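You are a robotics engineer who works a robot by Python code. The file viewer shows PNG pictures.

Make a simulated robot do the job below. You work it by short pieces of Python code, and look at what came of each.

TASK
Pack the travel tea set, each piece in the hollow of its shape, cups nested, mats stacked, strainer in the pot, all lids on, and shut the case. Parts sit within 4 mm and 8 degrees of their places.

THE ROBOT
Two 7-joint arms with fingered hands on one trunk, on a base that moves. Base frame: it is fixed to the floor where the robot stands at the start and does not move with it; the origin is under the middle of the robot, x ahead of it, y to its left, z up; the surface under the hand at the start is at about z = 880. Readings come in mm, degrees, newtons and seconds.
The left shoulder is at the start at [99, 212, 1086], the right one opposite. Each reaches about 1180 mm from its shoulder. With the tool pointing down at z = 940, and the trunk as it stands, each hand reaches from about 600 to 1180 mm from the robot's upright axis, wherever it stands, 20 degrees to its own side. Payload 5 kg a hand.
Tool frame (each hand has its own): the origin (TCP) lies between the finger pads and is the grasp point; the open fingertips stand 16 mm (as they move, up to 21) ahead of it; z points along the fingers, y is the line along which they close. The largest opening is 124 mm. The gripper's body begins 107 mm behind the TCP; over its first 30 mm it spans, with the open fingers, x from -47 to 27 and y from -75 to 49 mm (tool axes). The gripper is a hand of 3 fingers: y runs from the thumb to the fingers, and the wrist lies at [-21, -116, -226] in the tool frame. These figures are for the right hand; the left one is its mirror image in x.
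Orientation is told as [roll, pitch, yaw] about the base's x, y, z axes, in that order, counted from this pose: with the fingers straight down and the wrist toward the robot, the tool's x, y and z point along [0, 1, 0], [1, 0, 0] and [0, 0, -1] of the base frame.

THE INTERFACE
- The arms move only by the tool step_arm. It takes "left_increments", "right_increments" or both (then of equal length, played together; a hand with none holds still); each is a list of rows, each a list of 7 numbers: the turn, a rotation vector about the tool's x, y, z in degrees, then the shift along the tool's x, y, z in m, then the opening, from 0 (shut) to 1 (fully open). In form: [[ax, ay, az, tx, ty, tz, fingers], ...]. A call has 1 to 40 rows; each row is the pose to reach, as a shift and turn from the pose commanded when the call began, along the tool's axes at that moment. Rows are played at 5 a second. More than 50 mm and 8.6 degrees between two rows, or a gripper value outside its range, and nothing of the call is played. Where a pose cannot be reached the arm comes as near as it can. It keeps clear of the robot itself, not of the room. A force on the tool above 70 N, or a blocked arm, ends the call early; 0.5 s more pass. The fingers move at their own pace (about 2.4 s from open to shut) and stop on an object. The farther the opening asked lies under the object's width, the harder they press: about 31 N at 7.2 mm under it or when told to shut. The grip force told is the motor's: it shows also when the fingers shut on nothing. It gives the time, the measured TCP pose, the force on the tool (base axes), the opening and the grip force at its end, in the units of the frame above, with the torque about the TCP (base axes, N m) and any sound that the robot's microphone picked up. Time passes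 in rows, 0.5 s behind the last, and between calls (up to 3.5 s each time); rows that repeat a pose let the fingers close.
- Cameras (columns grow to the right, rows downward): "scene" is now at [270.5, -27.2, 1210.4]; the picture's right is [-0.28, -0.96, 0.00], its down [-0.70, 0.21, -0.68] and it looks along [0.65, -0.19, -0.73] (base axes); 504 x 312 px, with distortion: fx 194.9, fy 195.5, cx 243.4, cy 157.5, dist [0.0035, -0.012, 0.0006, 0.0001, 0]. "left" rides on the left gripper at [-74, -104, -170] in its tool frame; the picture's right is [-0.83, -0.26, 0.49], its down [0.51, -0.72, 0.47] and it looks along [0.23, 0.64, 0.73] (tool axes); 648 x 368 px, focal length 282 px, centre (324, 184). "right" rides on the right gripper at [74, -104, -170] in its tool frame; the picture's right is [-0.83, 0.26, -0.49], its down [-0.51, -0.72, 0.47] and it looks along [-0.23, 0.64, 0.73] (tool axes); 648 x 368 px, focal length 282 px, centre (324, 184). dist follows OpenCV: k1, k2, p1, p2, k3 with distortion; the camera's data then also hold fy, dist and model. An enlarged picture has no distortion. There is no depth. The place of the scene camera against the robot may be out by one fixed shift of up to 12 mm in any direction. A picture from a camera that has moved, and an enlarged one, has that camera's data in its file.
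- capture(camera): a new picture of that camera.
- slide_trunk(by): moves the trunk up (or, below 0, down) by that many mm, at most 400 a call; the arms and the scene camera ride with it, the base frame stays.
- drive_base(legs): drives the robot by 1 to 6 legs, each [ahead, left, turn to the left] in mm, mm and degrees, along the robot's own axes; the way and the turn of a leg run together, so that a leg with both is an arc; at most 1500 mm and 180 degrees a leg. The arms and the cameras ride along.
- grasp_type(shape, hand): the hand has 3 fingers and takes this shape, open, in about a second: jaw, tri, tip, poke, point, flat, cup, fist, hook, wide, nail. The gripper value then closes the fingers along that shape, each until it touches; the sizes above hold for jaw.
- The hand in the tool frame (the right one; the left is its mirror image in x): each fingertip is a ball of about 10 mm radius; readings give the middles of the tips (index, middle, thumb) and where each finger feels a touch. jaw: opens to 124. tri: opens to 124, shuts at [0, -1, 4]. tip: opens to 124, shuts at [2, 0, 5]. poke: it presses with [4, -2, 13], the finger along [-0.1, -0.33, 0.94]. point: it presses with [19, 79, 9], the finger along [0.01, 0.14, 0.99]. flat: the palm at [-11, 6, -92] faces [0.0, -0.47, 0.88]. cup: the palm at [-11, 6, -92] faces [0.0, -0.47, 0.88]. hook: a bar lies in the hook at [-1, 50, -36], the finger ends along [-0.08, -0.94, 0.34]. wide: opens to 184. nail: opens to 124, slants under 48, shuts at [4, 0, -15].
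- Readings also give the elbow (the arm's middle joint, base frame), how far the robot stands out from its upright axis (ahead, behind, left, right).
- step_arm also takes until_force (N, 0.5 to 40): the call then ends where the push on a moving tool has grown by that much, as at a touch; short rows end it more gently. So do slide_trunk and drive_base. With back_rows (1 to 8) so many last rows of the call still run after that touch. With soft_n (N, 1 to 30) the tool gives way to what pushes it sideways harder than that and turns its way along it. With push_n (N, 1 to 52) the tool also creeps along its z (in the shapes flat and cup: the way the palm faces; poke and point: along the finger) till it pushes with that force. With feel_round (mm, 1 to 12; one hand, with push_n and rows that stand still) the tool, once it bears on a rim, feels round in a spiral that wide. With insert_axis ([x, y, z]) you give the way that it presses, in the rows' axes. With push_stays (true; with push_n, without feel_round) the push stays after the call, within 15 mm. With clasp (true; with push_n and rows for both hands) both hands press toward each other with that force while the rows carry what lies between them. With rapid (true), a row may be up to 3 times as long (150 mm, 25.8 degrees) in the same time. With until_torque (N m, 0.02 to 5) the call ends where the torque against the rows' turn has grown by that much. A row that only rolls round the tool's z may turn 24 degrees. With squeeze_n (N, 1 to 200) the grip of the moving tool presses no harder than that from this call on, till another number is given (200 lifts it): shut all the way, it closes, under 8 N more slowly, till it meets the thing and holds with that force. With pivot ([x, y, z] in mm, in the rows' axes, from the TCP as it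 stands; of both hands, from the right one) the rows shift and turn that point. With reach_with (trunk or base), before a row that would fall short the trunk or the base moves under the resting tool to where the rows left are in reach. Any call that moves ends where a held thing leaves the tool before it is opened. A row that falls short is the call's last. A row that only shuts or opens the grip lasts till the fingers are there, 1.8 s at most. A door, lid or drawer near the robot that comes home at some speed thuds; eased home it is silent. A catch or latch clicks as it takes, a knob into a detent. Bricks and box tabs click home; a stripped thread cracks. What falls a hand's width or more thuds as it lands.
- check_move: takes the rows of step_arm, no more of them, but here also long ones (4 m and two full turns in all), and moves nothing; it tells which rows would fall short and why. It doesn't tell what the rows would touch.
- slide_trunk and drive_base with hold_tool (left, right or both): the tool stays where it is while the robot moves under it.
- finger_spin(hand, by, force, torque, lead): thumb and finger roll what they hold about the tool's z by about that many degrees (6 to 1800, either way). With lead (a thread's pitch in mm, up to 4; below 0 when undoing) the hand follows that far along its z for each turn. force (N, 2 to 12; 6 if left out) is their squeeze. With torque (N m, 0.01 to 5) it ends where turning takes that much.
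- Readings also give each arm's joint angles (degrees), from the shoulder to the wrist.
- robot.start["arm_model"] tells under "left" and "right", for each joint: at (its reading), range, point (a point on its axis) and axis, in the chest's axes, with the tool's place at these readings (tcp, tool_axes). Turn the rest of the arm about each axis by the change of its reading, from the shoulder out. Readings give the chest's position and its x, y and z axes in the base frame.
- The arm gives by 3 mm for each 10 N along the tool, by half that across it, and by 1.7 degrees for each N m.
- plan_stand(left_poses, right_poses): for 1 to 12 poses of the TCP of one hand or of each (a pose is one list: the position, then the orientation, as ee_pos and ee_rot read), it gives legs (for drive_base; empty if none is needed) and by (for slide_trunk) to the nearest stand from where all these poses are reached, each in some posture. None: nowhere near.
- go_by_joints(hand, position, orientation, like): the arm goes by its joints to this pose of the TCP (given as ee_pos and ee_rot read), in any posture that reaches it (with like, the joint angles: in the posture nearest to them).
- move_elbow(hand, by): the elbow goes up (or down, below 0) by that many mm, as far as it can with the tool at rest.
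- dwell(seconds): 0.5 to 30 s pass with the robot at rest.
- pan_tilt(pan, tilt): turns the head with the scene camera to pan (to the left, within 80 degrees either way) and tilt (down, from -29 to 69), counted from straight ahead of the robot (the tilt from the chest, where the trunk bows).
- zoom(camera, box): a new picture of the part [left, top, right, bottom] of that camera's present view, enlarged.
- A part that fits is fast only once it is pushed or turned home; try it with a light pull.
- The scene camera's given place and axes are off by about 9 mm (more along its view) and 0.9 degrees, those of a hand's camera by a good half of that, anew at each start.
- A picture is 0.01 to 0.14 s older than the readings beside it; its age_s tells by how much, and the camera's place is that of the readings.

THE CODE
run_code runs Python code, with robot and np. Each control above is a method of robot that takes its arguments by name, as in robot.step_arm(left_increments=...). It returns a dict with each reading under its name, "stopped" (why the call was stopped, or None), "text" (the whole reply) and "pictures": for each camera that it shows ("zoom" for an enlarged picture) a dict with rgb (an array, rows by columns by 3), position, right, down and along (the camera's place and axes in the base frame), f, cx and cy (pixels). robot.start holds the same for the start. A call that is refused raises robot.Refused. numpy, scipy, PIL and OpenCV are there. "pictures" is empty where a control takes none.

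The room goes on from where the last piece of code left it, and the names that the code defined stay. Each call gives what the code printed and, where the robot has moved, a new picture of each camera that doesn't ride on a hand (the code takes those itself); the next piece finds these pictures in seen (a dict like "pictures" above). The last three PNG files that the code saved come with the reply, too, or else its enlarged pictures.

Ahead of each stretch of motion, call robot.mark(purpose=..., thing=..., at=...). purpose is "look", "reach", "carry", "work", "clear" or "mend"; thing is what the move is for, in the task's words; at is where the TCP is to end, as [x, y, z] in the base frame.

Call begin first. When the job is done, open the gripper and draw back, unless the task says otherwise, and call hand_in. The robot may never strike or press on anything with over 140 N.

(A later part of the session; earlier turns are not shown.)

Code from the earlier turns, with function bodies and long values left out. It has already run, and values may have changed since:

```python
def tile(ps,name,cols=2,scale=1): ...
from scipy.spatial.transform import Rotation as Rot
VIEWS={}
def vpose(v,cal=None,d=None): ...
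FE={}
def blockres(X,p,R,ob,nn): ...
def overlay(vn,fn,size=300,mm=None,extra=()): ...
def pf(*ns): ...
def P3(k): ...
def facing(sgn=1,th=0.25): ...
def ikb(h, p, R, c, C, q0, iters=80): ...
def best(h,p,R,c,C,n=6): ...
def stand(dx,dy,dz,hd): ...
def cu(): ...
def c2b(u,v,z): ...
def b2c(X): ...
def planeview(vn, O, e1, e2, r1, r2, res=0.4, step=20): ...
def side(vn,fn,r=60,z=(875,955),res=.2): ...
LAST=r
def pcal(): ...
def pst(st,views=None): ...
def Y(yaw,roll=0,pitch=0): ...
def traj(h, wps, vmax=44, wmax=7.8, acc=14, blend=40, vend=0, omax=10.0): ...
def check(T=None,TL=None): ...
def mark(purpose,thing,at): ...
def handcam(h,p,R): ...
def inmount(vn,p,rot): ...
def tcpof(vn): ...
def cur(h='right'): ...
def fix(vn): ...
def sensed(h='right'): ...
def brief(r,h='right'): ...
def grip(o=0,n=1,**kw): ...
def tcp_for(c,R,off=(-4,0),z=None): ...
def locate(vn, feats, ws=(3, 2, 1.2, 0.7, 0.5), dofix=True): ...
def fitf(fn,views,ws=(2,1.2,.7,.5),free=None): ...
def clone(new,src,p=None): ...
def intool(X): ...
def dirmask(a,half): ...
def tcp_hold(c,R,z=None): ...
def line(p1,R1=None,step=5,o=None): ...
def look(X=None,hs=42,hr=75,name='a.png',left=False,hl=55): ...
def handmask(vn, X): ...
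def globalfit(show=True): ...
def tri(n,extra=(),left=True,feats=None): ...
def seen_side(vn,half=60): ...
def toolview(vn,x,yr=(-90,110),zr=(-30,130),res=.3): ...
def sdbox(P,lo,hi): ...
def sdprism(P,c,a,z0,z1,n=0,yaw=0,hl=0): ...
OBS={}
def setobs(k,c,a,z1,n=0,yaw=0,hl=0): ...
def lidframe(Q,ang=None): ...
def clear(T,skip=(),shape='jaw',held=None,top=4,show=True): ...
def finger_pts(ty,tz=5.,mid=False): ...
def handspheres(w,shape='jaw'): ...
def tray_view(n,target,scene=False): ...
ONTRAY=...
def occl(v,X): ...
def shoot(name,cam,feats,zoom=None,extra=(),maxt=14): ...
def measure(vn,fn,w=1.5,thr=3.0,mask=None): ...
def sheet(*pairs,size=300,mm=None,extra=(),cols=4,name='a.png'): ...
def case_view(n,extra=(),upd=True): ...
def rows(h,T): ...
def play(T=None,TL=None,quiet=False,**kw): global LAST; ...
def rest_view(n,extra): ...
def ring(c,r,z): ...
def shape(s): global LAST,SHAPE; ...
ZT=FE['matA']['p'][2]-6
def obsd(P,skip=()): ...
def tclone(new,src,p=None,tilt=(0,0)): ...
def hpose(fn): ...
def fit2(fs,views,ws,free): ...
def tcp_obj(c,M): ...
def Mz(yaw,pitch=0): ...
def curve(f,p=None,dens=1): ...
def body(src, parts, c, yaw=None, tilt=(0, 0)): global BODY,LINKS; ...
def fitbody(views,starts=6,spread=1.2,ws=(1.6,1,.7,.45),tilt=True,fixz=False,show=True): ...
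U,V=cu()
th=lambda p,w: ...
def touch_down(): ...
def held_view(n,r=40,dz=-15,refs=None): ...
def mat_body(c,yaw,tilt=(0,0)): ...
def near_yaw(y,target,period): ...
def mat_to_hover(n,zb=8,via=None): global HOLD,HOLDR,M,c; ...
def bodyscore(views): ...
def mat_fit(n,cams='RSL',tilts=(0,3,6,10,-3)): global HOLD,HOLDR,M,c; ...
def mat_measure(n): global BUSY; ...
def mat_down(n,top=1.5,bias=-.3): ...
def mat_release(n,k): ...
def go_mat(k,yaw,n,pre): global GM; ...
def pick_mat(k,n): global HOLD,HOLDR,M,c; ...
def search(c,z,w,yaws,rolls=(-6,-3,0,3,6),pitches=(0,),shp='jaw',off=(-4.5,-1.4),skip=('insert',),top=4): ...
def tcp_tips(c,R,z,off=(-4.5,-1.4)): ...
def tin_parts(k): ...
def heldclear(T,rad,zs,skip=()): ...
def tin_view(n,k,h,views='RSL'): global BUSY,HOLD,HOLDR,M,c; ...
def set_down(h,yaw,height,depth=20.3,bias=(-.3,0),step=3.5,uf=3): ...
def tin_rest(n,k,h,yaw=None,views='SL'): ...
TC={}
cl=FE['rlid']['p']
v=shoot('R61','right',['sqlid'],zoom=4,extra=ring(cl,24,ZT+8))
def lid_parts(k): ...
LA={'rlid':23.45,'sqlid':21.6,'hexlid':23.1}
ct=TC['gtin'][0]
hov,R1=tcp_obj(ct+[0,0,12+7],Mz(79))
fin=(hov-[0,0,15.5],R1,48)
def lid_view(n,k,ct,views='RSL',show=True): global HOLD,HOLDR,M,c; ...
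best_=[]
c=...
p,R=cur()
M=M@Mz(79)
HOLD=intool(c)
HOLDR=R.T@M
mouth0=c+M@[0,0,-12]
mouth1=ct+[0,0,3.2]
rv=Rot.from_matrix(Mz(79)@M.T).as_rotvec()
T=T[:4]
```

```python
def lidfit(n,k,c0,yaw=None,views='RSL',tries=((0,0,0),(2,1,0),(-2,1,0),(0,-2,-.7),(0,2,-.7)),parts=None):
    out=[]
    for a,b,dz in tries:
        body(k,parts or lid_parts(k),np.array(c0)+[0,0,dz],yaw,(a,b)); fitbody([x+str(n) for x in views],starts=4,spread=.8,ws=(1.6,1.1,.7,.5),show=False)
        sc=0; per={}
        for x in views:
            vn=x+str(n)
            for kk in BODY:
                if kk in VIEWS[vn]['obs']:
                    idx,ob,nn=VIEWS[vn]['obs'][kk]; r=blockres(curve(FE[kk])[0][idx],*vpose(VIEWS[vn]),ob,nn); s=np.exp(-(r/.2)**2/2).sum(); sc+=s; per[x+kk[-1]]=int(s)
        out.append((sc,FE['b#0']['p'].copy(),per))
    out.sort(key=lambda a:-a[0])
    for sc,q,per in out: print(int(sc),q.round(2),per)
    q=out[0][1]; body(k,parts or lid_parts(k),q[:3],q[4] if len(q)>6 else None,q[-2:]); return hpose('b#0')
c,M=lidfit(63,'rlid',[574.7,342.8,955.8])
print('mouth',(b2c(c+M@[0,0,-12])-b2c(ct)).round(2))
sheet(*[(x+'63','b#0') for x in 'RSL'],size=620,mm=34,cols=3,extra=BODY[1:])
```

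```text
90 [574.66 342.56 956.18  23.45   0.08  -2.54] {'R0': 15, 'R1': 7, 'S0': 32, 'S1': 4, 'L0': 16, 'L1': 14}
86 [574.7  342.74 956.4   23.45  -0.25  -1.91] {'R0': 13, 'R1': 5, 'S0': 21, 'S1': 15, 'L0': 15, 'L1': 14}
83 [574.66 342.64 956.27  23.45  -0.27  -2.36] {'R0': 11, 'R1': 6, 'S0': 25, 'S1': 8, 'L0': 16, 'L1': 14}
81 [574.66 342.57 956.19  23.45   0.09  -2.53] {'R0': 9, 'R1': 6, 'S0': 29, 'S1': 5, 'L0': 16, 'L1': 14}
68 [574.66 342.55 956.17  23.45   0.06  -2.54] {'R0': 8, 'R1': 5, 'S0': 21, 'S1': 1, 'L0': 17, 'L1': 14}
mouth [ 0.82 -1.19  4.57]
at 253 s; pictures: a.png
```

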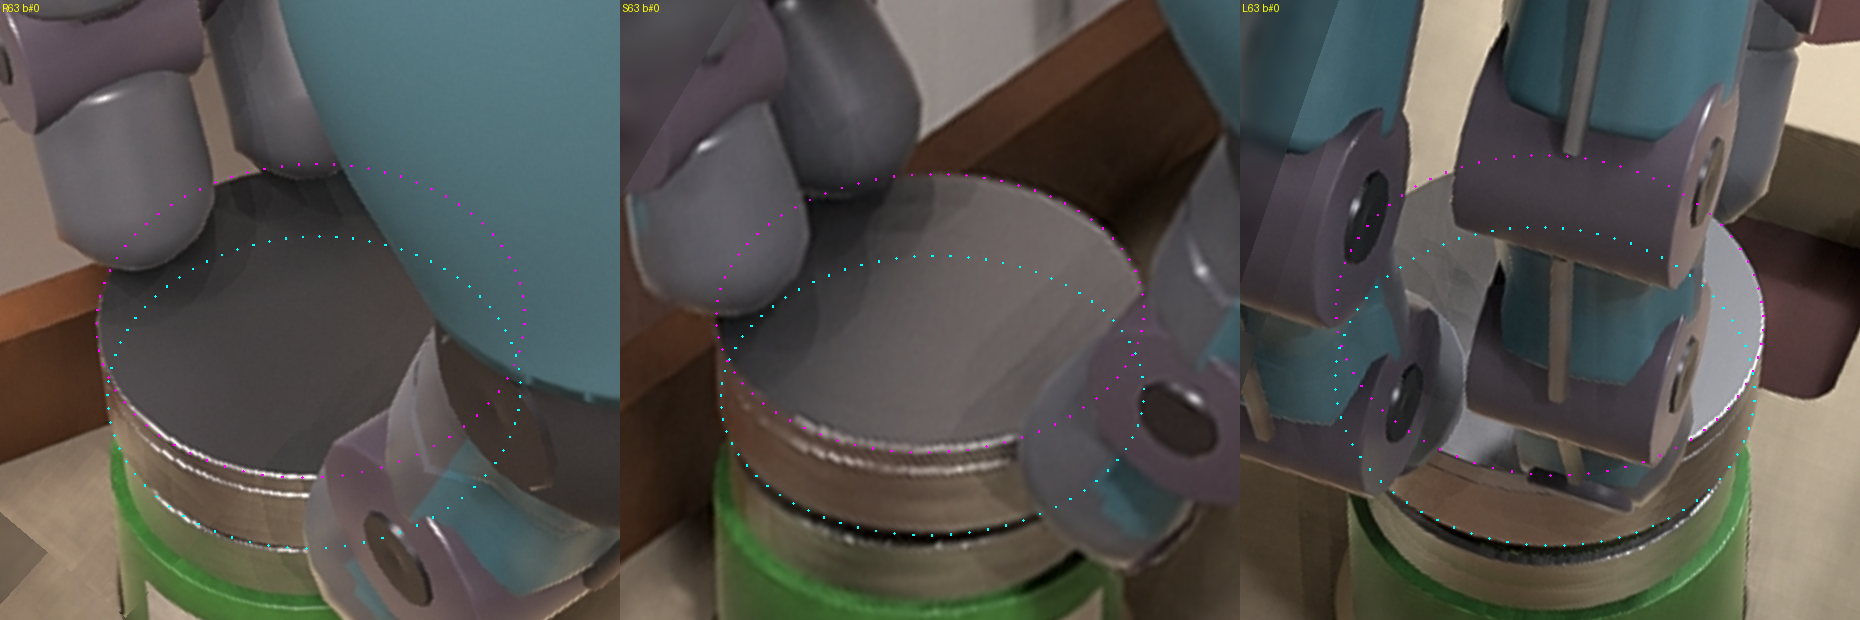

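```python
p,R=cur(); M=M@Mz(79); HOLD=intool(c); HOLDR=R.T@M
def lid_down(ct,yaw,zend=-8.5,bias=(0,0),step=1.6,uf=3):
    p,R=cur(); tgt,R1=tcp_obj(ct+[0,0,12+zend]+bias[0]*U+bias[1]*V,Mz(yaw)); z0=(p+R@HOLD)[2]-ct[2]-12
    zs=np.linspace(z0-.8,zend,int(np.ceil((z0-.8-zend)/step))+1)
    T=[(tgt+[0,0,z-zend],R1,0) for z in zs]; r=play(T,until_force=uf); p,R=cur(); print('mouth (if held as before)',(b2c(p+R@HOLD+R@HOLDR@[0,0,-12])-b2c(ct)).round(2)); return r
r=lid_down(ct,79)
lid_view(64,'rlid',ct)
```

```text
t 255.3 stopped: stopped in row 6 (right hand): the force on the tool changed by as much as was asked; the commanded pose now lies on the row's line, as far along as the tool got | pos [569.5, 342.5, 959.3] rot [4.1, -11.9, 78.6] F [-1.1, 0.5, 0.6] T [-0.02, -0.02, -0.01] w 32.8 g 14.1
   tips [[7.9, 22.3, 5.0], [-15.9, 27.8, 4.4], [0.5, -28.1, 4.0]] q [102.2, 14.3, -89.2, 82.4, 96.5, -39.7, -17.7]
    {'right_touch': [[1.5, 24.0, 15.0], [-10.7, 23.5, 14.9], [-0.6, -19.7, 4.5]], 'stopped in row 6 (right hand)': "the force on the tool changed by as much as was asked; the commanded pose now lies on the row's line, as far along as the tool got"}
   rows 9 sensed [569.2 342.1 959.5] off target [-0.5  0.8  8.1] [0.18 0.13 0.04]
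mouth (if held as before) [-0.7   0.78 -0.41]
S64 [ 0.01  0.   -0.05  0.17  0.03 -0.42] Hsq:72/0.05 Hhex:78/0.05 Htri:69/0.06 matT:72/0.06
L64 [ 0.04 -0.04 -0.07 -0.18 -0.54 -0.18] Hsq:31/0.04 Hhex:41/0.02 Htri:60/0.03
R64 [-0.    0.   -0.    0.02 -0.04 -0.19] Hsq:45/0.03
fix R64 [568.93 341.71 959.77] [  3.92 -11.96  78.59] was off by [-0.23 -0.36  0.26] [ 0.   -0.07 -0.02]
  score 100 [574.13 344.7  951.35  23.45  -0.53  -1.21]
  score 99 [574.13 344.72 951.37  23.45  -0.59  -1.17]
  score 98 [574.13 344.74 951.38  23.45  -0.67  -1.14]
    {'R64#0': (24, 0.15), 'R64#1': (11, 0.12), 'S64#0': (42, 0.06), 'S64#1': (18, 0.34), 'L64#1': (20, 0.05), 'L64#0': (19, 0.02)}
moved in hand [-0.2   0.31  0.19] | mouth against the tin top u,v,z [-0.36  0.63 -0.27] top [-0.63  0.69 11.73]
at 255 s; pictures: scene, a.png
```

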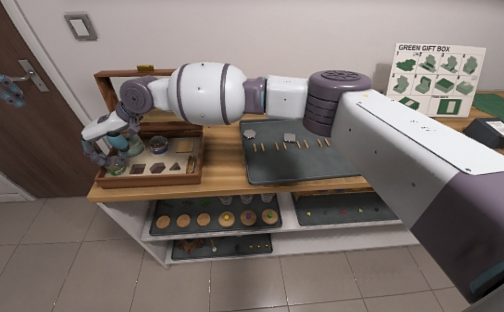

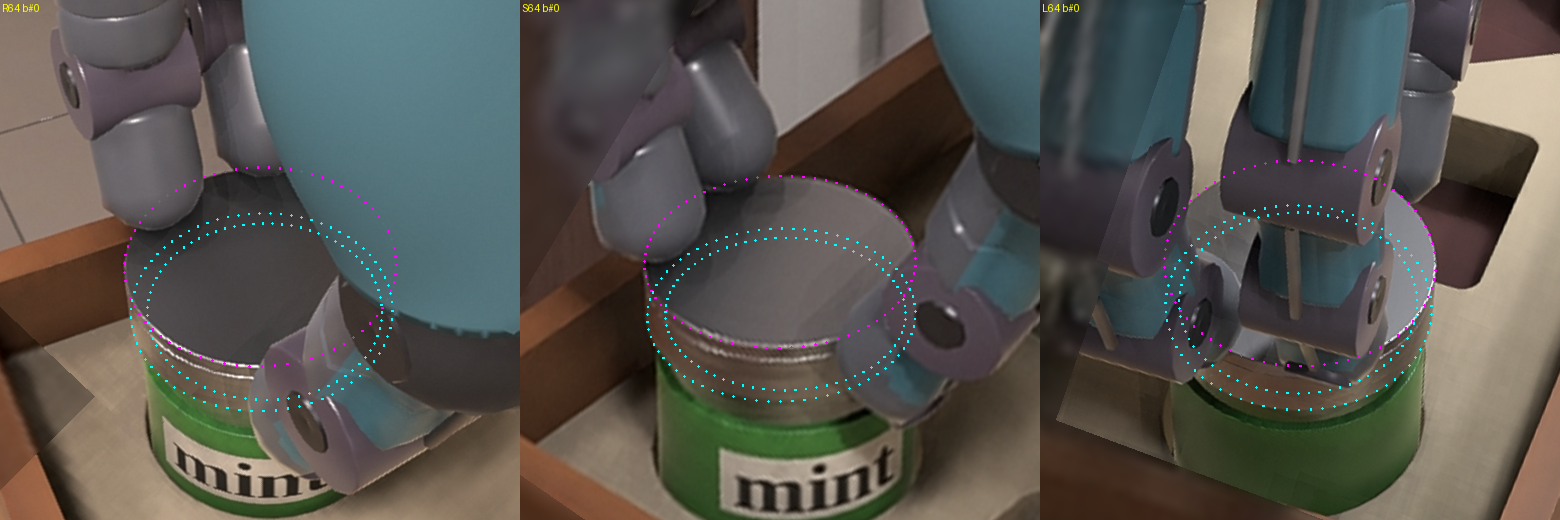

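```python
p,R=cur(); d=0.4*U-0.7*V; ax=(R.T@[0,0,-1.]).tolist()
mark('work','round lid',p+d-[0,0,8])
T=[(p+d*a,R,0) for a in(.4,.8,1.2,1.5,1.2,1,1,1)]
try: r=play(T,push_n=3,insert_axis=ax)
except robot.Refused as ex: print('refused',ex); r=play(T,push_n=3)
print(r['text'][-350:])
lid_view(65,'rlid',ct)
```

```text
t 257.0 stopped: None | pos [569.6, 340.8, 958.5] rot [3.7, -12.0, 78.5] F [0.1, 0.2, 2.6] T [-0.02, -0.04, 0.02] w 32.8 g 14.2
   tips [[7.9, 22.3, 5.0], [-15.9, 27.8, 4.4], [0.5, -28.1, 4.0]] q [102.1, 14.5, -89.1, 82.4, 96.5, -39.7, -17.8]
    {'left_mean force': [-0.13, 0.11, 0.15], 'right_mean force': [0.03, 0.25, 3.18], 'right_touch': [[1.7, 23.6, 15.5], [-12.2, 24.5, 13.6], [-0.2, -19.9, 5.6]]}
   rows 8 sensed [569.6 340.4 958.6] off target [ 0.4 -0.5 -1.1] [ 0.06 -0.04 -0.11]
6.0]
right joints allow a turn about the tool's z of: [190.0, -140.0]
trunk travel left (down, up): [-471.0, 93.0]
robot x, y, heading: [-148.7, 76.8, 0.2]
stands out: [853.0, 260.0, 722.0, 372.0]
chest position: [-104.8, 76.2, 1287.9]
chest axes: [[0.9174, 0.0022, -0.398], [-0.0024, 1.0, 0.0], [0.398, 0.0009, 0.9174]]
head pan, tilt: [-14.9, 47.1]
S65 [ 0.01  0.   -0.05  0.22  0.07 -0.42] Hsq:72/0.05 Hhex:78/0.05 Htri:69/0.05 matT:72/0.06
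L65 [ 0.04 -0.03 -0.07 -0.16 -0.57 -0.19] Hsq:30/0.05 Hhex:42/0.02 Htri:60/0.04
R65 [ 0.01  0.01 -0.01  0.18 -0.42 -0.08] Hsq:47/0.05
fix R65 [569.53 340.49 959.17] [  3.99 -12.05  78.49] was off by [-0.02  0.07  0.53] [0.04 0.09 0.02]
  score 95 [574.48 343.47 951.02  23.45  -1.06  -2.11]
  score 95 [574.47 343.52 951.06  23.45  -1.18  -2.07]
  score 94 [574.48 343.52 951.08  23.45  -1.21  -2.  ]
    {'R65#0': (25, 0.1), 'R65#1': (11, 0.26), 'S65#0': (41, 0.09), 'S65#1': (18, 0.37), 'L65#0': (19, 0.03), 'L65#1': (20, 0.03)}
moved in hand [ 0.06  0.3  -0.08] | mouth against the tin top u,v,z [ 0.43 -0.58 -0.59] top [-0.04 -0.45 11.4 ]
at 257 s; pictures: scene, a.png
```

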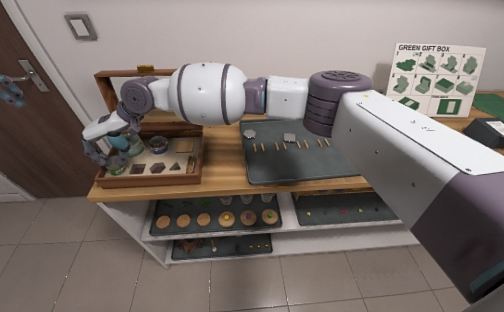

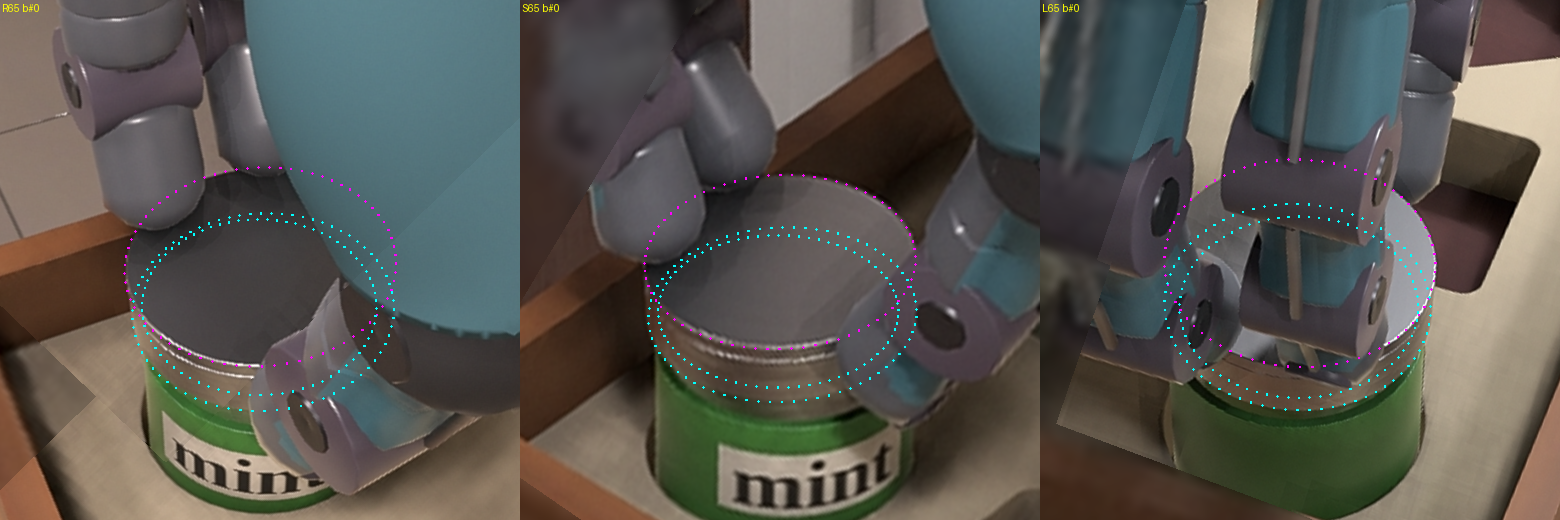

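```python
def tin_now(n,k,ct,yaw=None,views='RSL'):
    a={'gtin':21,'ytin':19,'ptin':20.5}[k]
    body(k,[(a+2,-8,facing(1,.1)),(a,-8,facing(1,.3))],ct,yaw)
    return fitbody([x+str(n) for x in views],starts=4,spread=.5,ws=(1.,.7,.45),tilt=False,fixz=True)
for n in(63,64,65): cc,_=tin_now(n,'gtin',ct); print(n,(b2c(cc)-b2c(ct)).round(2))
sheet(*[(x+'65','b#0') for x in 'RSL'],size=620,mm=32,cols=3,extra=BODY[1:])
```

```text
score 97 [574.6  343.98 939.62  23.    -0.     0.  ]
  score 96 [574.6  343.98 939.62  23.    -0.     0.  ]
  score 96 [574.59 343.98 939.62  23.    -0.     0.  ]
    {'R63#0': (16, 0.21), 'R63#1': (13, 0.12), 'S63#0': (27, 0.3), 'S63#1': (23, 0.11), 'L63#0': (30, 0.1), 'L63#1': (27, 0.04)}
63 [-0.03  0.07  0.  ]
  score 76 [574.92 343.8  939.62  23.     0.     0.  ]
  score 74 [575.12 343.79 939.62  23.     0.     0.  ]
  score 74 [575.03 343.8  939.62  23.     0.     0.  ]
    {'R64#0': (14, 0.34), 'R64#1': (11, 0.04), 'S64#0': (24, 0.47), 'S64#1': (19, 0.15), 'L64#0': (27, 0.16), 'L64#1': (24, 0.03)}
64 [ 0.32 -0.05  0.  ]
  score 40 [574.34 343.68 939.62  23.    -0.     0.  ]
  score 36 [574.57 343.95 939.62  23.    -0.     0.  ]
  score 29 [574.94 342.47 939.62  23.    -0.     0.  ]
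    {'R65#0': (9, 0.53), 'R65#1': (10, 0.29), 'S65#0': (13, 0.83), 'S65#1': (20, 0.19), 'L65#0': (10, 0.34), 'L65#1': (24, 0.07)}
65 [-0.23 -0.27  0.  ]
at 257 s; pictures: a.png
```

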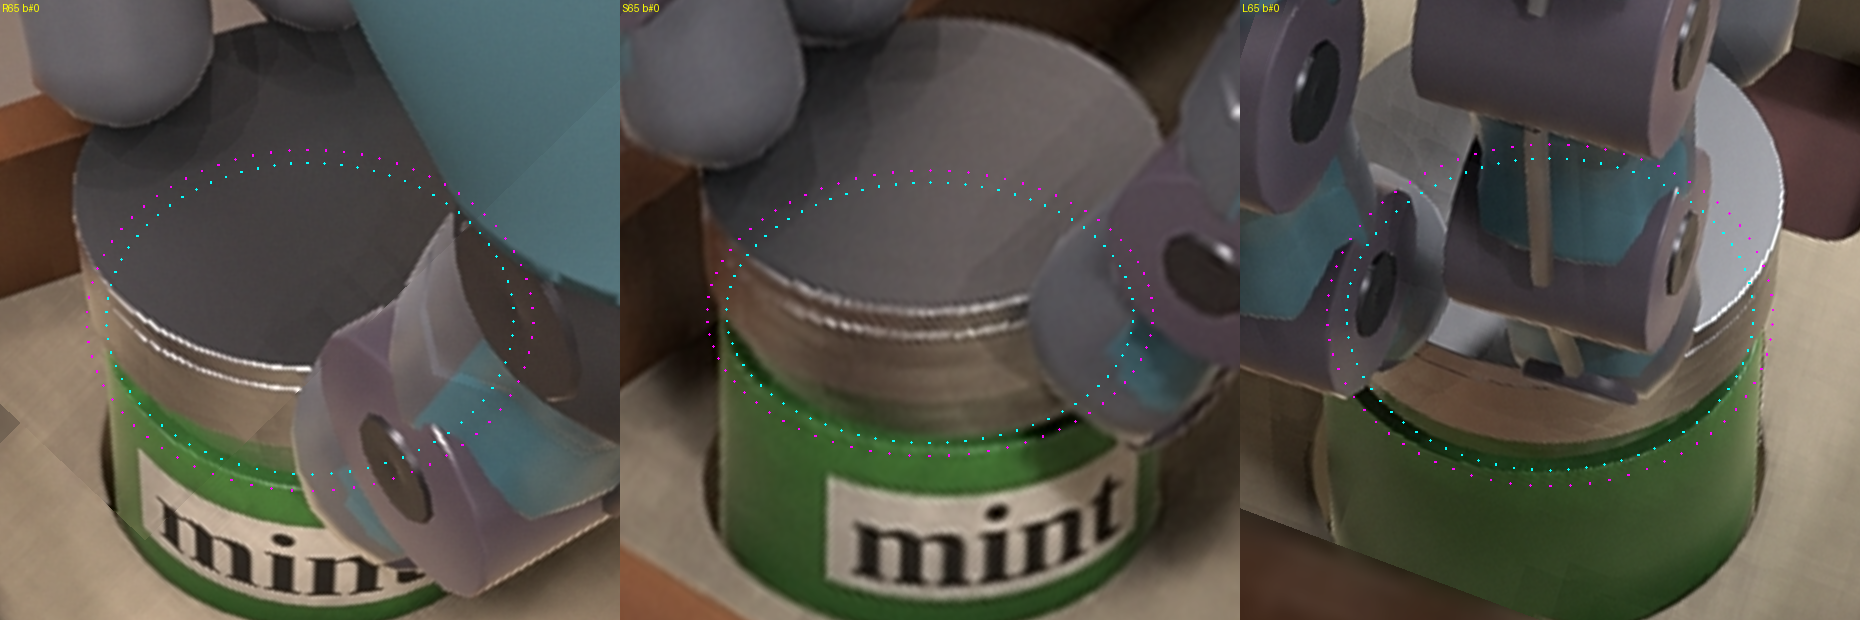

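```python
mouth=np.array([574.48,343.47,951.02])+Rot.from_rotvec([-1.06,-2.11,0],degrees=True).as_matrix()@[0,0,-12]
for n,st in((64,[575.2,344.,939.62]),(65,[575.6,342.9,939.62])):
    body('gtin',[(23,-8,facing(1,.1)),(21,-8,facing(1,.3))],st); cc,_=fitbody([x+str(n) for x in 'RSL'],starts=8,spread=.7,ws=(1.2,.8,.5),tilt=False,fixz=True); print(n,cc.round(2))
print('mouth',mouth.round(2),'against tin',(b2c(mouth)-b2c(cc)).round(2))
sheet(*[(x+'65','b#0') for x in 'RSL'],size=620,mm=32,cols=3,extra=BODY[1:])
```

```text
score 75 [575.02 343.8  939.62  23.     0.     0.  ]
  score 75 [575.13 343.78 939.62  23.     0.     0.  ]
  score 74 [575.05 343.79 939.62  23.     0.     0.  ]
    {'R64#0': (14, 0.22), 'R64#1': (11, 0.14), 'S64#0': (23, 0.41), 'S64#1': (19, 0.07), 'L64#0': (27, 0.14), 'L64#1': (24, 0.07)}
64 [575.02 343.8  939.62]
  score 57 [575.96 342.26 939.62  23.     0.     0.  ]
  score 57 [575.85 342.25 939.62  23.     0.     0.  ]
  score 57 [575.93 342.28 939.62  23.     0.     0.  ]
    {'R65#0': (13, 0.36), 'R65#1': (9, 0.06), 'S65#0': (21, 0.54), 'S65#1': (19, 0.65), 'L65#0': (26, 0.11), 'L65#1': (21, 0.08)}
65 [575.96 342.26 939.62]
mouth [574.92 343.25 939.03] against tin [-1.2   0.77 -0.59]
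at 257 s; pictures: a.png
```

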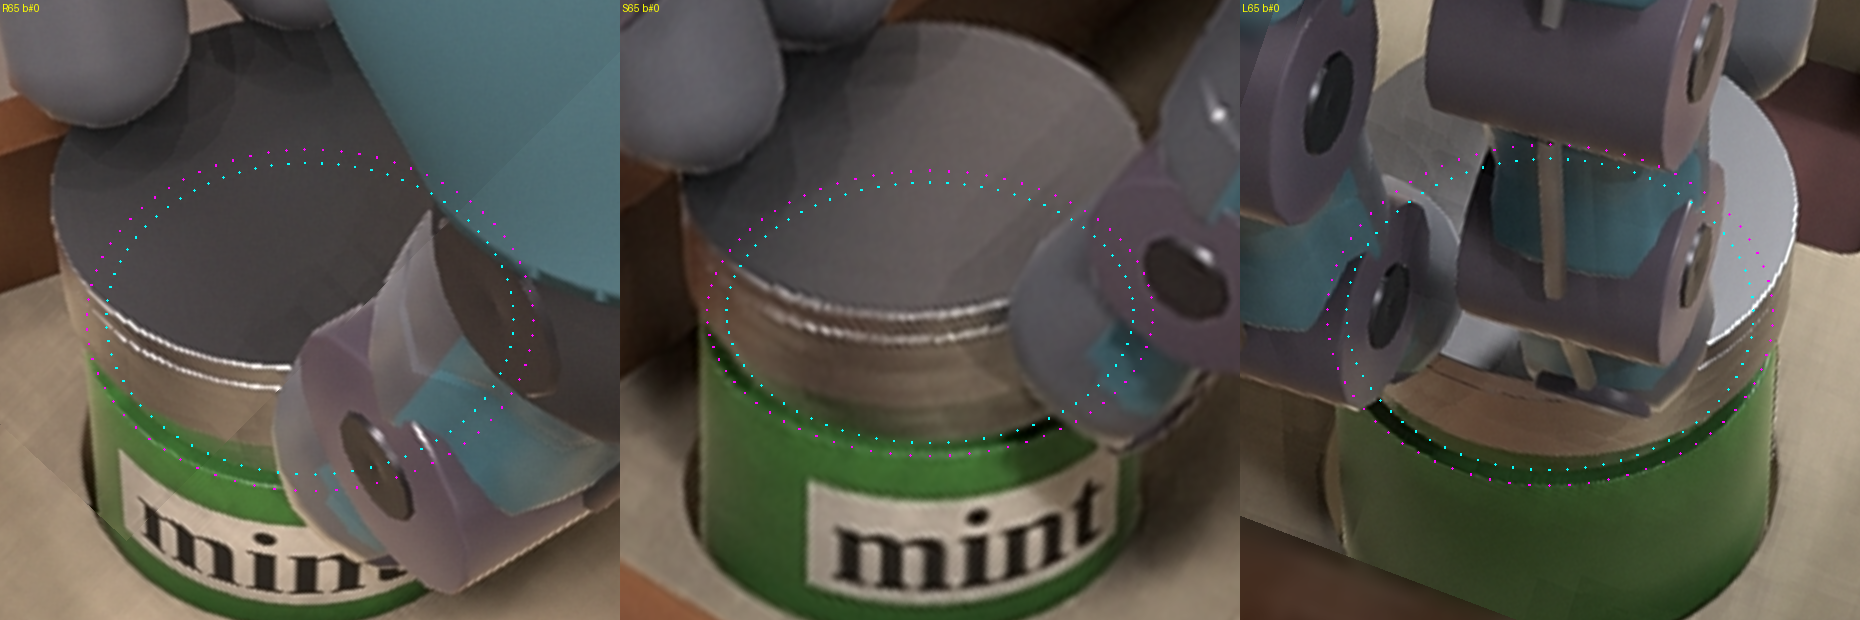

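```python
p,R=cur(); mark('mend','round lid',p+[0,0,1.6]); play([(p+[0,0,1.6],R,0)])
def both(n,k,t,ct,yaw=None):
    global c,M,cc,Mt
    lid_view(n,k,ct,show=False); ims=[overlay(x+str(n),'b#0',440,mm=34,extra=BODY[1:]) for x in 'RSL']; c1,M1=c.copy(),M.copy()
    a={'gtin':21,'ytin':19,'ptin':20.5}[t]
    body(t,[(a+2,-8,facing(1,.1)),(a,-8,facing(1,.3))],ct,yaw); cc,Mt=fitbody([x+str(n) for x in 'RSL'],starts=8,spread=.8,ws=(1.3,.8,.5),tilt=False,fixz=True)
    ims+=[overlay(x+str(n),'b#0',440,mm=34,extra=BODY[1:]) for x in 'RSL']; tile(ims,'a.png',3); c,M=c1,M1
    print('tin',cc.round(2),'MOUTH against tin',(b2c(c+M@[0,0,-12])-b2c(cc)).round(2))
both(66,'rlid','gtin',np.array([575.4,343.2,939.62]))
```

```text
t 257.4 stopped: None | pos [569.5, 340.8, 958.9] rot [3.7, -11.9, 78.5] F [-0.5, 0.2, 1.5] T [-0.01, -0.04, 0.0] w 32.8 g 13.9
   tips [[7.9, 22.3, 5.0], [-15.9, 27.8, 4.4], [0.5, -28.1, 4.0]] q [102.2, 14.5, -89.1, 82.5, 96.4, -39.7, -17.7]
    {'right_touch': [[2.0, 23.8, 15.0], [-11.8, 23.9, 13.9], [-0.5, -19.9, 4.5]]}
   rows 1 sensed [569.4 340.4 959.1] off target [-0.1 -0.1 -1.7] [-0.09 -0.07 -0.02]
S66 [ 0.01  0.   -0.05  0.27  0.03 -0.55] Hsq:72/0.04 Hhex:78/0.04 Htri:69/0.06 matT:72/0.06
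L66 [ 0.04 -0.03 -0.07 -0.15 -0.6  -0.2 ] Hsq:31/0.06 Hhex:42/0.02 Htri:58/0.03
R66 [ 0.01  0.01 -0.01  0.16 -0.41 -0.11] Hsq:47/0.05
fix R66 [569.36 340.39 959.58] [  4.01 -12.02  78.48] was off by [-0.17 -0.1  -1.19] [-0.02  0.02 -0.01]
  score 101 [574.34 343.43 951.34  23.45  -1.1   -1.6 ]
  score 100 [574.32 343.39 951.28  23.45  -0.83  -1.73]
  score 100 [574.34 343.43 951.33  23.45  -1.06  -1.61]
    {'R66#0': (26, 0.11), 'R66#1': (11, 0.14), 'S66#0': (44, 0.11), 'S66#1': (17, 0.23), 'L66#0': (19, 0.04), 'L66#1': (22, 0.05)}
moved in hand [0.03 0.35 0.02] | mouth against the tin top u,v,z [-0.71 -0.14 -0.28] top [-1.09  0.02 11.72]
  score 68 [575.5  342.35 939.62  23.     0.     0.  ]
  score 68 [575.5  342.34 939.62  23.     0.     0.  ]
  score 67 [575.6  342.37 939.62  23.     0.     0.  ]
    {'R66#0': (14, 0.16), 'R66#1': (11, 0.21), 'S66#0': (23, 0.45), 'S66#1': (21, 0.32), 'L66#1': (24, 0.1), 'L66#0': (28, 0.13)}
tin [575.5  342.35 939.62] MOUTH against tin [-0.97  0.68 -0.28]
at 257 s; pictures: scene, a.png
```

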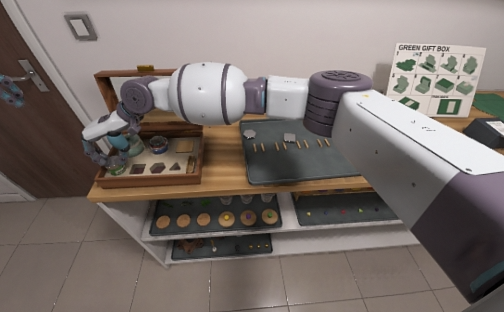

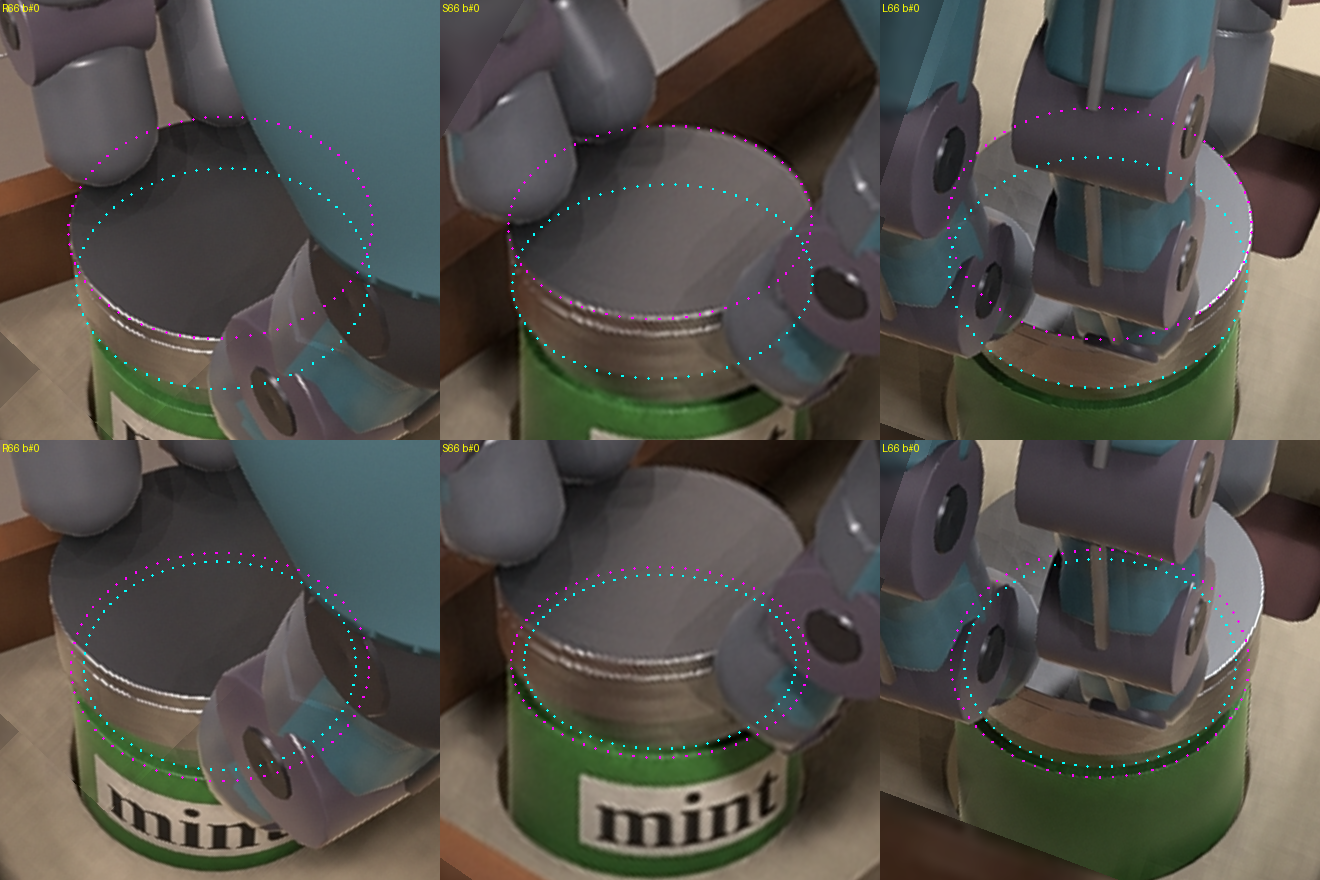

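```python
p,R=cur(); play([(p+[0,0,2.2],R,0)])
both(67,'rlid','gtin',np.array([575.2,343.4,939.62]))
```

```text
t 257.9 stopped: None | pos [570.9, 339.8, 961.7] rot [4.0, -12.0, 78.6] F [-0.6, 0.0, 0.8] T [0.0, -0.03, 0.0] w 32.3 g 13.7
   tips [[7.9, 22.3, 5.0], [-15.9, 27.8, 4.4], [0.5, -28.1, 4.0]] q [102.2, 14.5, -88.9, 82.4, 96.6, -39.9, -17.9]
    {'right_touch': [[2.0, 22.5, 14.6], [-10.4, 24.0, 15.0], [-1.1, -20.1, 5.2]]}
   rows 1 sensed [570.4 339.4 962.1] off target [ 1.  -1.   0.4] [-0.08  0.03  0.05]
S67 [ 0.01  0.   -0.04  0.23 -0.04 -0.44] Hsq:72/0.05 Hhex:78/0.05 Htri:69/0.05 matT:72/0.04
L67 [ 0.04 -0.03 -0.07 -0.13 -0.55 -0.19] Hsq:30/0.05 Hhex:42/0.03 Htri:59/0.03
R67 [ 0.02 -0.    0.   -0.03 -0.34  0.34] Hsq:47/0.03
fix R67 [570.08 339.69 962.42] [  4.04 -11.92  78.5 ] was off by [ 0.72 -0.7   0.64] [-0.09  0.05  0.03]
  score 89 [575.41 343.09 953.11  23.45  -0.01  -0.88]
  score 88 [575.41 343.1  953.12  23.45  -0.07  -0.85]
  score 88 [575.41 343.08 953.12  23.45   0.01  -0.85]
    {'R67#0': (23, 0.1), 'R67#1': (11, 0.29), 'S67#0': (42, 0.15), 'S67#1': (18, 0.21), 'L67#0': (17, 0.04), 'L67#1': (19, 0.08)}
moved in hand [-0.33  0.54  1.12] | mouth against the tin top u,v,z [ 0.44 -0.24  1.49] top [ 0.26 -0.27 13.49]
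  score 87 [574.93 343.86 939.62  23.    -0.     0.  ]
  score 87 [574.92 343.87 939.62  23.    -0.     0.  ]
  score 87 [574.92 343.87 939.62  23.    -0.     0.  ]
    {'R67#0': (14, 0.38), 'R67#1': (12, 0.02), 'S67#0': (23, 0.38), 'S67#1': (21, 0.09), 'L67#0': (29, 0.15), 'L67#1': (26, 0.07)}
tin [574.93 343.86 939.62] MOUTH against tin [ 0.8  -0.63  1.49]
at 258 s; pictures: scene, a.png
```

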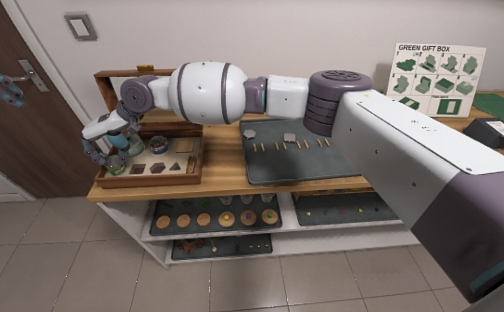

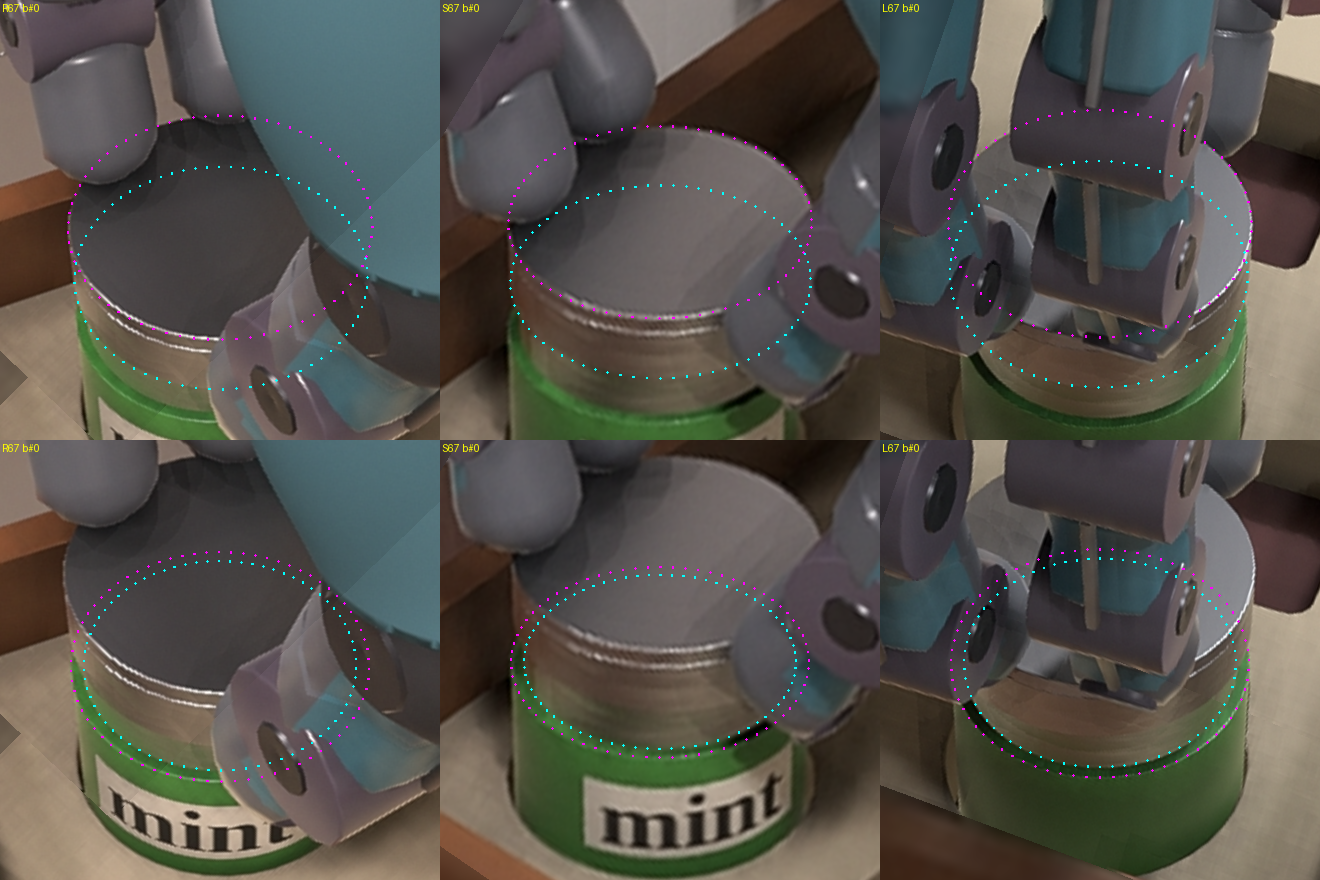

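```python
ct=cc.copy(); p,R=cur(); M=M@Mz(0); HOLD=intool(c); HOLDR=R.T@M
d=-0.3*U+0.25*V; mark('work','round lid',p+d-[0,0,9.5])
T=[(p+d-[0,0,z],R,0) for z in(.4,1,1.8,3,4.5,6,8,9.8)]; r=play(T,until_force=3)
both(68,'rlid','gtin',ct)
```

```text
t 259.8 stopped: None | pos [569.2, 341.5, 954.2] rot [4.0, -12.0, 78.6] F [0.2, 0.4, 0.7] T [-0.03, -0.02, -0.01] w 32.3 g 14.5
   tips [[7.9, 22.3, 5.0], [-15.9, 27.8, 4.4], [-0.8, -28.2, 3.3]] q [101.5, 14.3, -89.0, 82.1, 96.2, -39.6, -18.1]
    {'right_touch': [[2.9, 23.4, 14.8], [-11.6, 23.8, 15.5], [-1.5, -20.2, 4.7]]}
   rows 8 sensed [570.2 341.7 954.1] off target [0.4 1.7 1.5] [ 0.01 -0.04  0.04]
S68 [-0.03  0.01  0.03  0.02 -0.23 -0.27] Hsq:72/0.06 Hhex:78/0.05 Htri:69/0.08 matT:72/0.09
L68 [ 0.04 -0.03 -0.07 -0.14 -0.55 -0.21] Hsq:32/0.06 Hhex:41/0.02 Htri:56/0.04
R68 [-0.01 -0.05  0.02 -1.31  0.11 -0.36] Hsq:47/0.03
fix R68 [569.38 341.43 953.44] [  4.05 -11.89  78.53] was off by [-0.45  1.43  0.82] [-0.03  0.02  0.03]
  score 96 [574.97 344.67 944.97  23.45  -0.88  -0.92]
  score 95 [575.01 344.71 945.05  23.45  -1.13  -0.61]
  score 94 [574.99 344.69 945.01  23.45  -0.94  -0.8 ]
    {'R68#0': (25, 0.12), 'R68#1': (12, 0.12), 'S68#0': (39, 0.08), 'S68#1': (20, 0.41), 'L68#0': (20, 0.07), 'L68#1': (23, 0.05)}
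moved in hand [-0.23  0.08 -0.86] | mouth against the tin top u,v,z [ 0.11  0.66 -6.65] top [-0.11  0.81  5.35]
  score 49 [574.87 344.14 939.62  23.    -0.     0.  ]
  score 48 [574.88 344.16 939.62  23.    -0.     0.  ]
  score 48 [574.89 344.17 939.62  23.    -0.     0.  ]
    {'R68#0': (14, 0.27), 'S68#0': (21, 0.47), 'S68#1': (19, 0.2), 'L68#0': (25, 0.06), 'L68#1': (10, 0.17)}
tin [574.87 344.14 939.62] MOUTH against tin [ 0.22  0.39 -6.65]
at 260 s; pictures: scene, a.png
```

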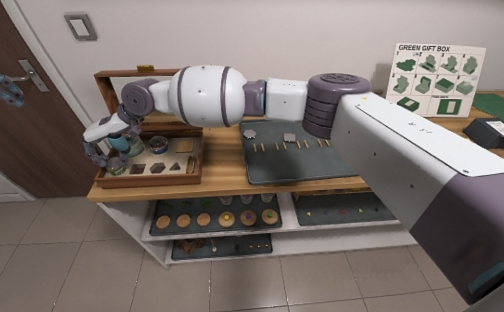

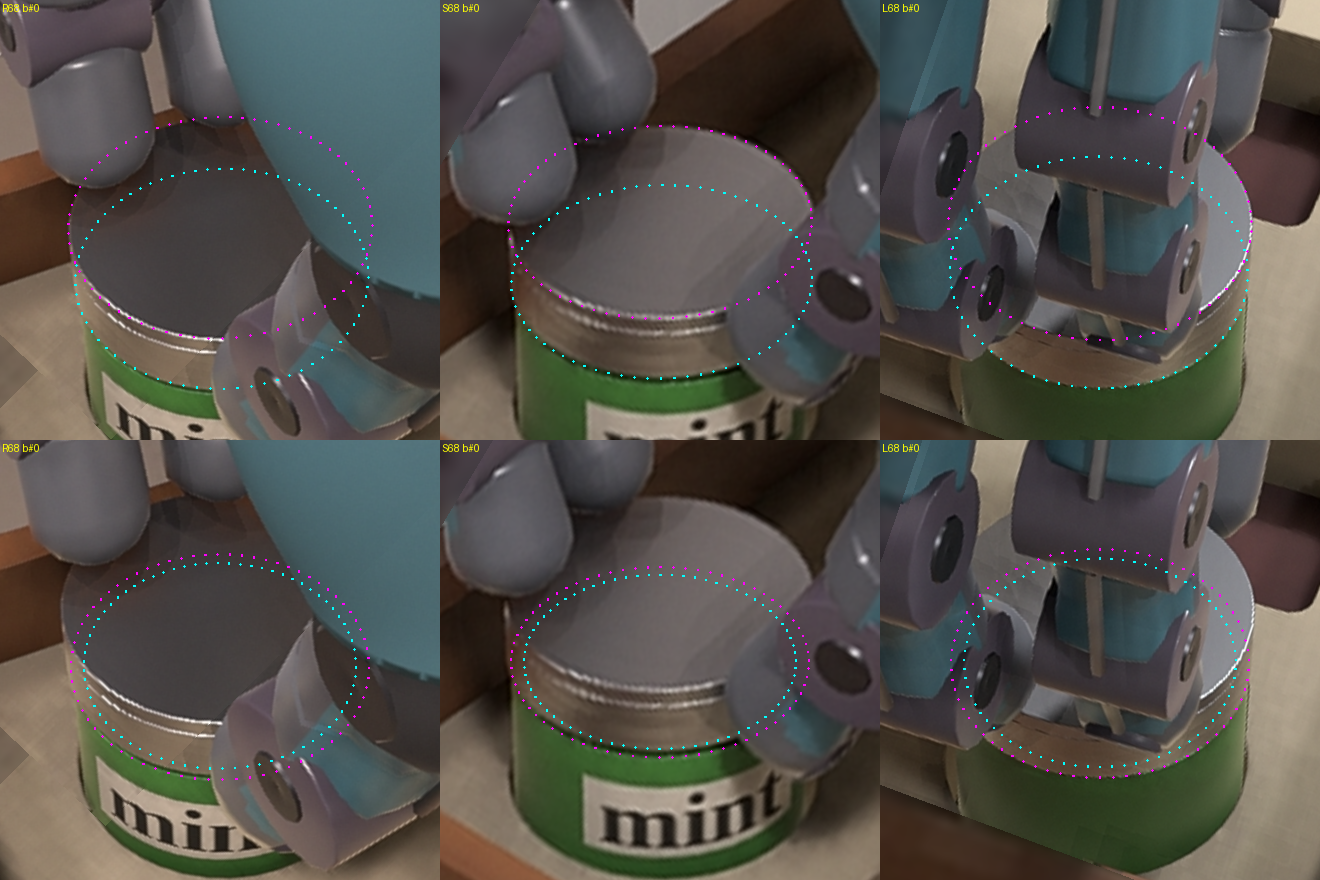

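```python
p,R=cur(); ax=(R.T@[0,0,-1.]).tolist(); mark('work','round lid',p-[0,0,2])
r=play([(p,R,0)]*6,push_n=18,insert_axis=ax); print(r['text'][-200:])
both(69,'rlid','gtin',ct)
```

```text
t 261.5 stopped: None | pos [569.8, 341.5, 951.0] rot [3.8, -12.9, 78.6] F [-0.8, -1.3, 18.0] T [0.28, -0.12, 0.01] w 34.0 g 14.0
   tips [[8.7, 21.7, 5.3], [-15.9, 27.8, 4.4], [-0.8, -28.2, 3.3]] q [100.7, 14.4, -88.6, 82.0, 95.9, -38.9, -18.7]
    {'left_mean force': [0.02, -0.03, -0.07], 'right_mean force': [-0.64, -0.95, 13.57], 'right_touch': [[5.6, 21.8, 13.7], [-12.6, 23.9, 13.1], [-1.8, -21.0, 5.3]], 'heard': 'snap'}
   rows 6 sensed [570.2 341.1 950.8] off target [ 0.8 -0.3 -2.7] [ 0.92 -0.48  0.02]
 [852.0, 260.0, 721.0, 373.0]
chest position: [-106.2, 74.5, 1288.0]
chest axes: [[0.9179, 0.0025, -0.3967], [-0.0024, 1.0, 0.0007], [0.3967, 0.0003, 0.9179]]
head pan, tilt: [-14.9, 47.1]
heard: snap
S69 [ 0.01 -0.   -0.05  0.28  0.05 -0.45] Hsq:72/0.05 Hhex:78/0.04 Htri:69/0.04 matT:72/0.06
L69 [ 0.04 -0.04 -0.02 -0.57 -0.18  0.  ] Hsq:30/0.03 Hhex:41/0.02 Htri:54/0.03
R69 [ 0.02 -0.02  0.01 -0.77 -0.67 -0.09] Hsq:47/0.06
fix R69 [569.34 341.39 950.75] [  3.75 -12.88  78.63] was off by [-0.84  0.26 -0.02] [0.   0.   0.02]
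  score 101 [574.85 344.6  943.79  23.45  -0.87  -0.06]
  score 99 [574.9  344.58 943.77  23.45  -0.75   0.03]
  score 99 [574.83 344.61 943.79  23.45  -0.95  -0.15]
    {'R69#0': (26, 0.15), 'R69#1': (12, 0.07), 'S69#0': (44, 0.13), 'S69#1': (19, 0.05), 'L69#0': (20, 0.16), 'L69#1': (20, 0.06)}
moved in hand [-0.03  0.21 -2.27] | mouth against the tin top u,v,z [-0.16  0.54 -7.83] top [-0.21  0.72  4.17]
  score 54 [574.48 344.91 939.62  23.    -0.     0.  ]
  score 54 [574.47 344.9  939.62  23.    -0.     0.  ]
  score 54 [574.49 344.93 939.62  23.    -0.     0.  ]
    {'R69#0': (14, 0.1), 'R69#1': (8, 0.43), 'S69#0': (22, 0.06), 'S69#1': (11, 1.31), 'L69#0': (22, 0.05), 'L69#1': (10, 0.35)}
tin [574.48 344.91 939.62] MOUTH against tin [ 0.48 -0.41 -7.83]
at 262 s; pictures: scene, a.png
```

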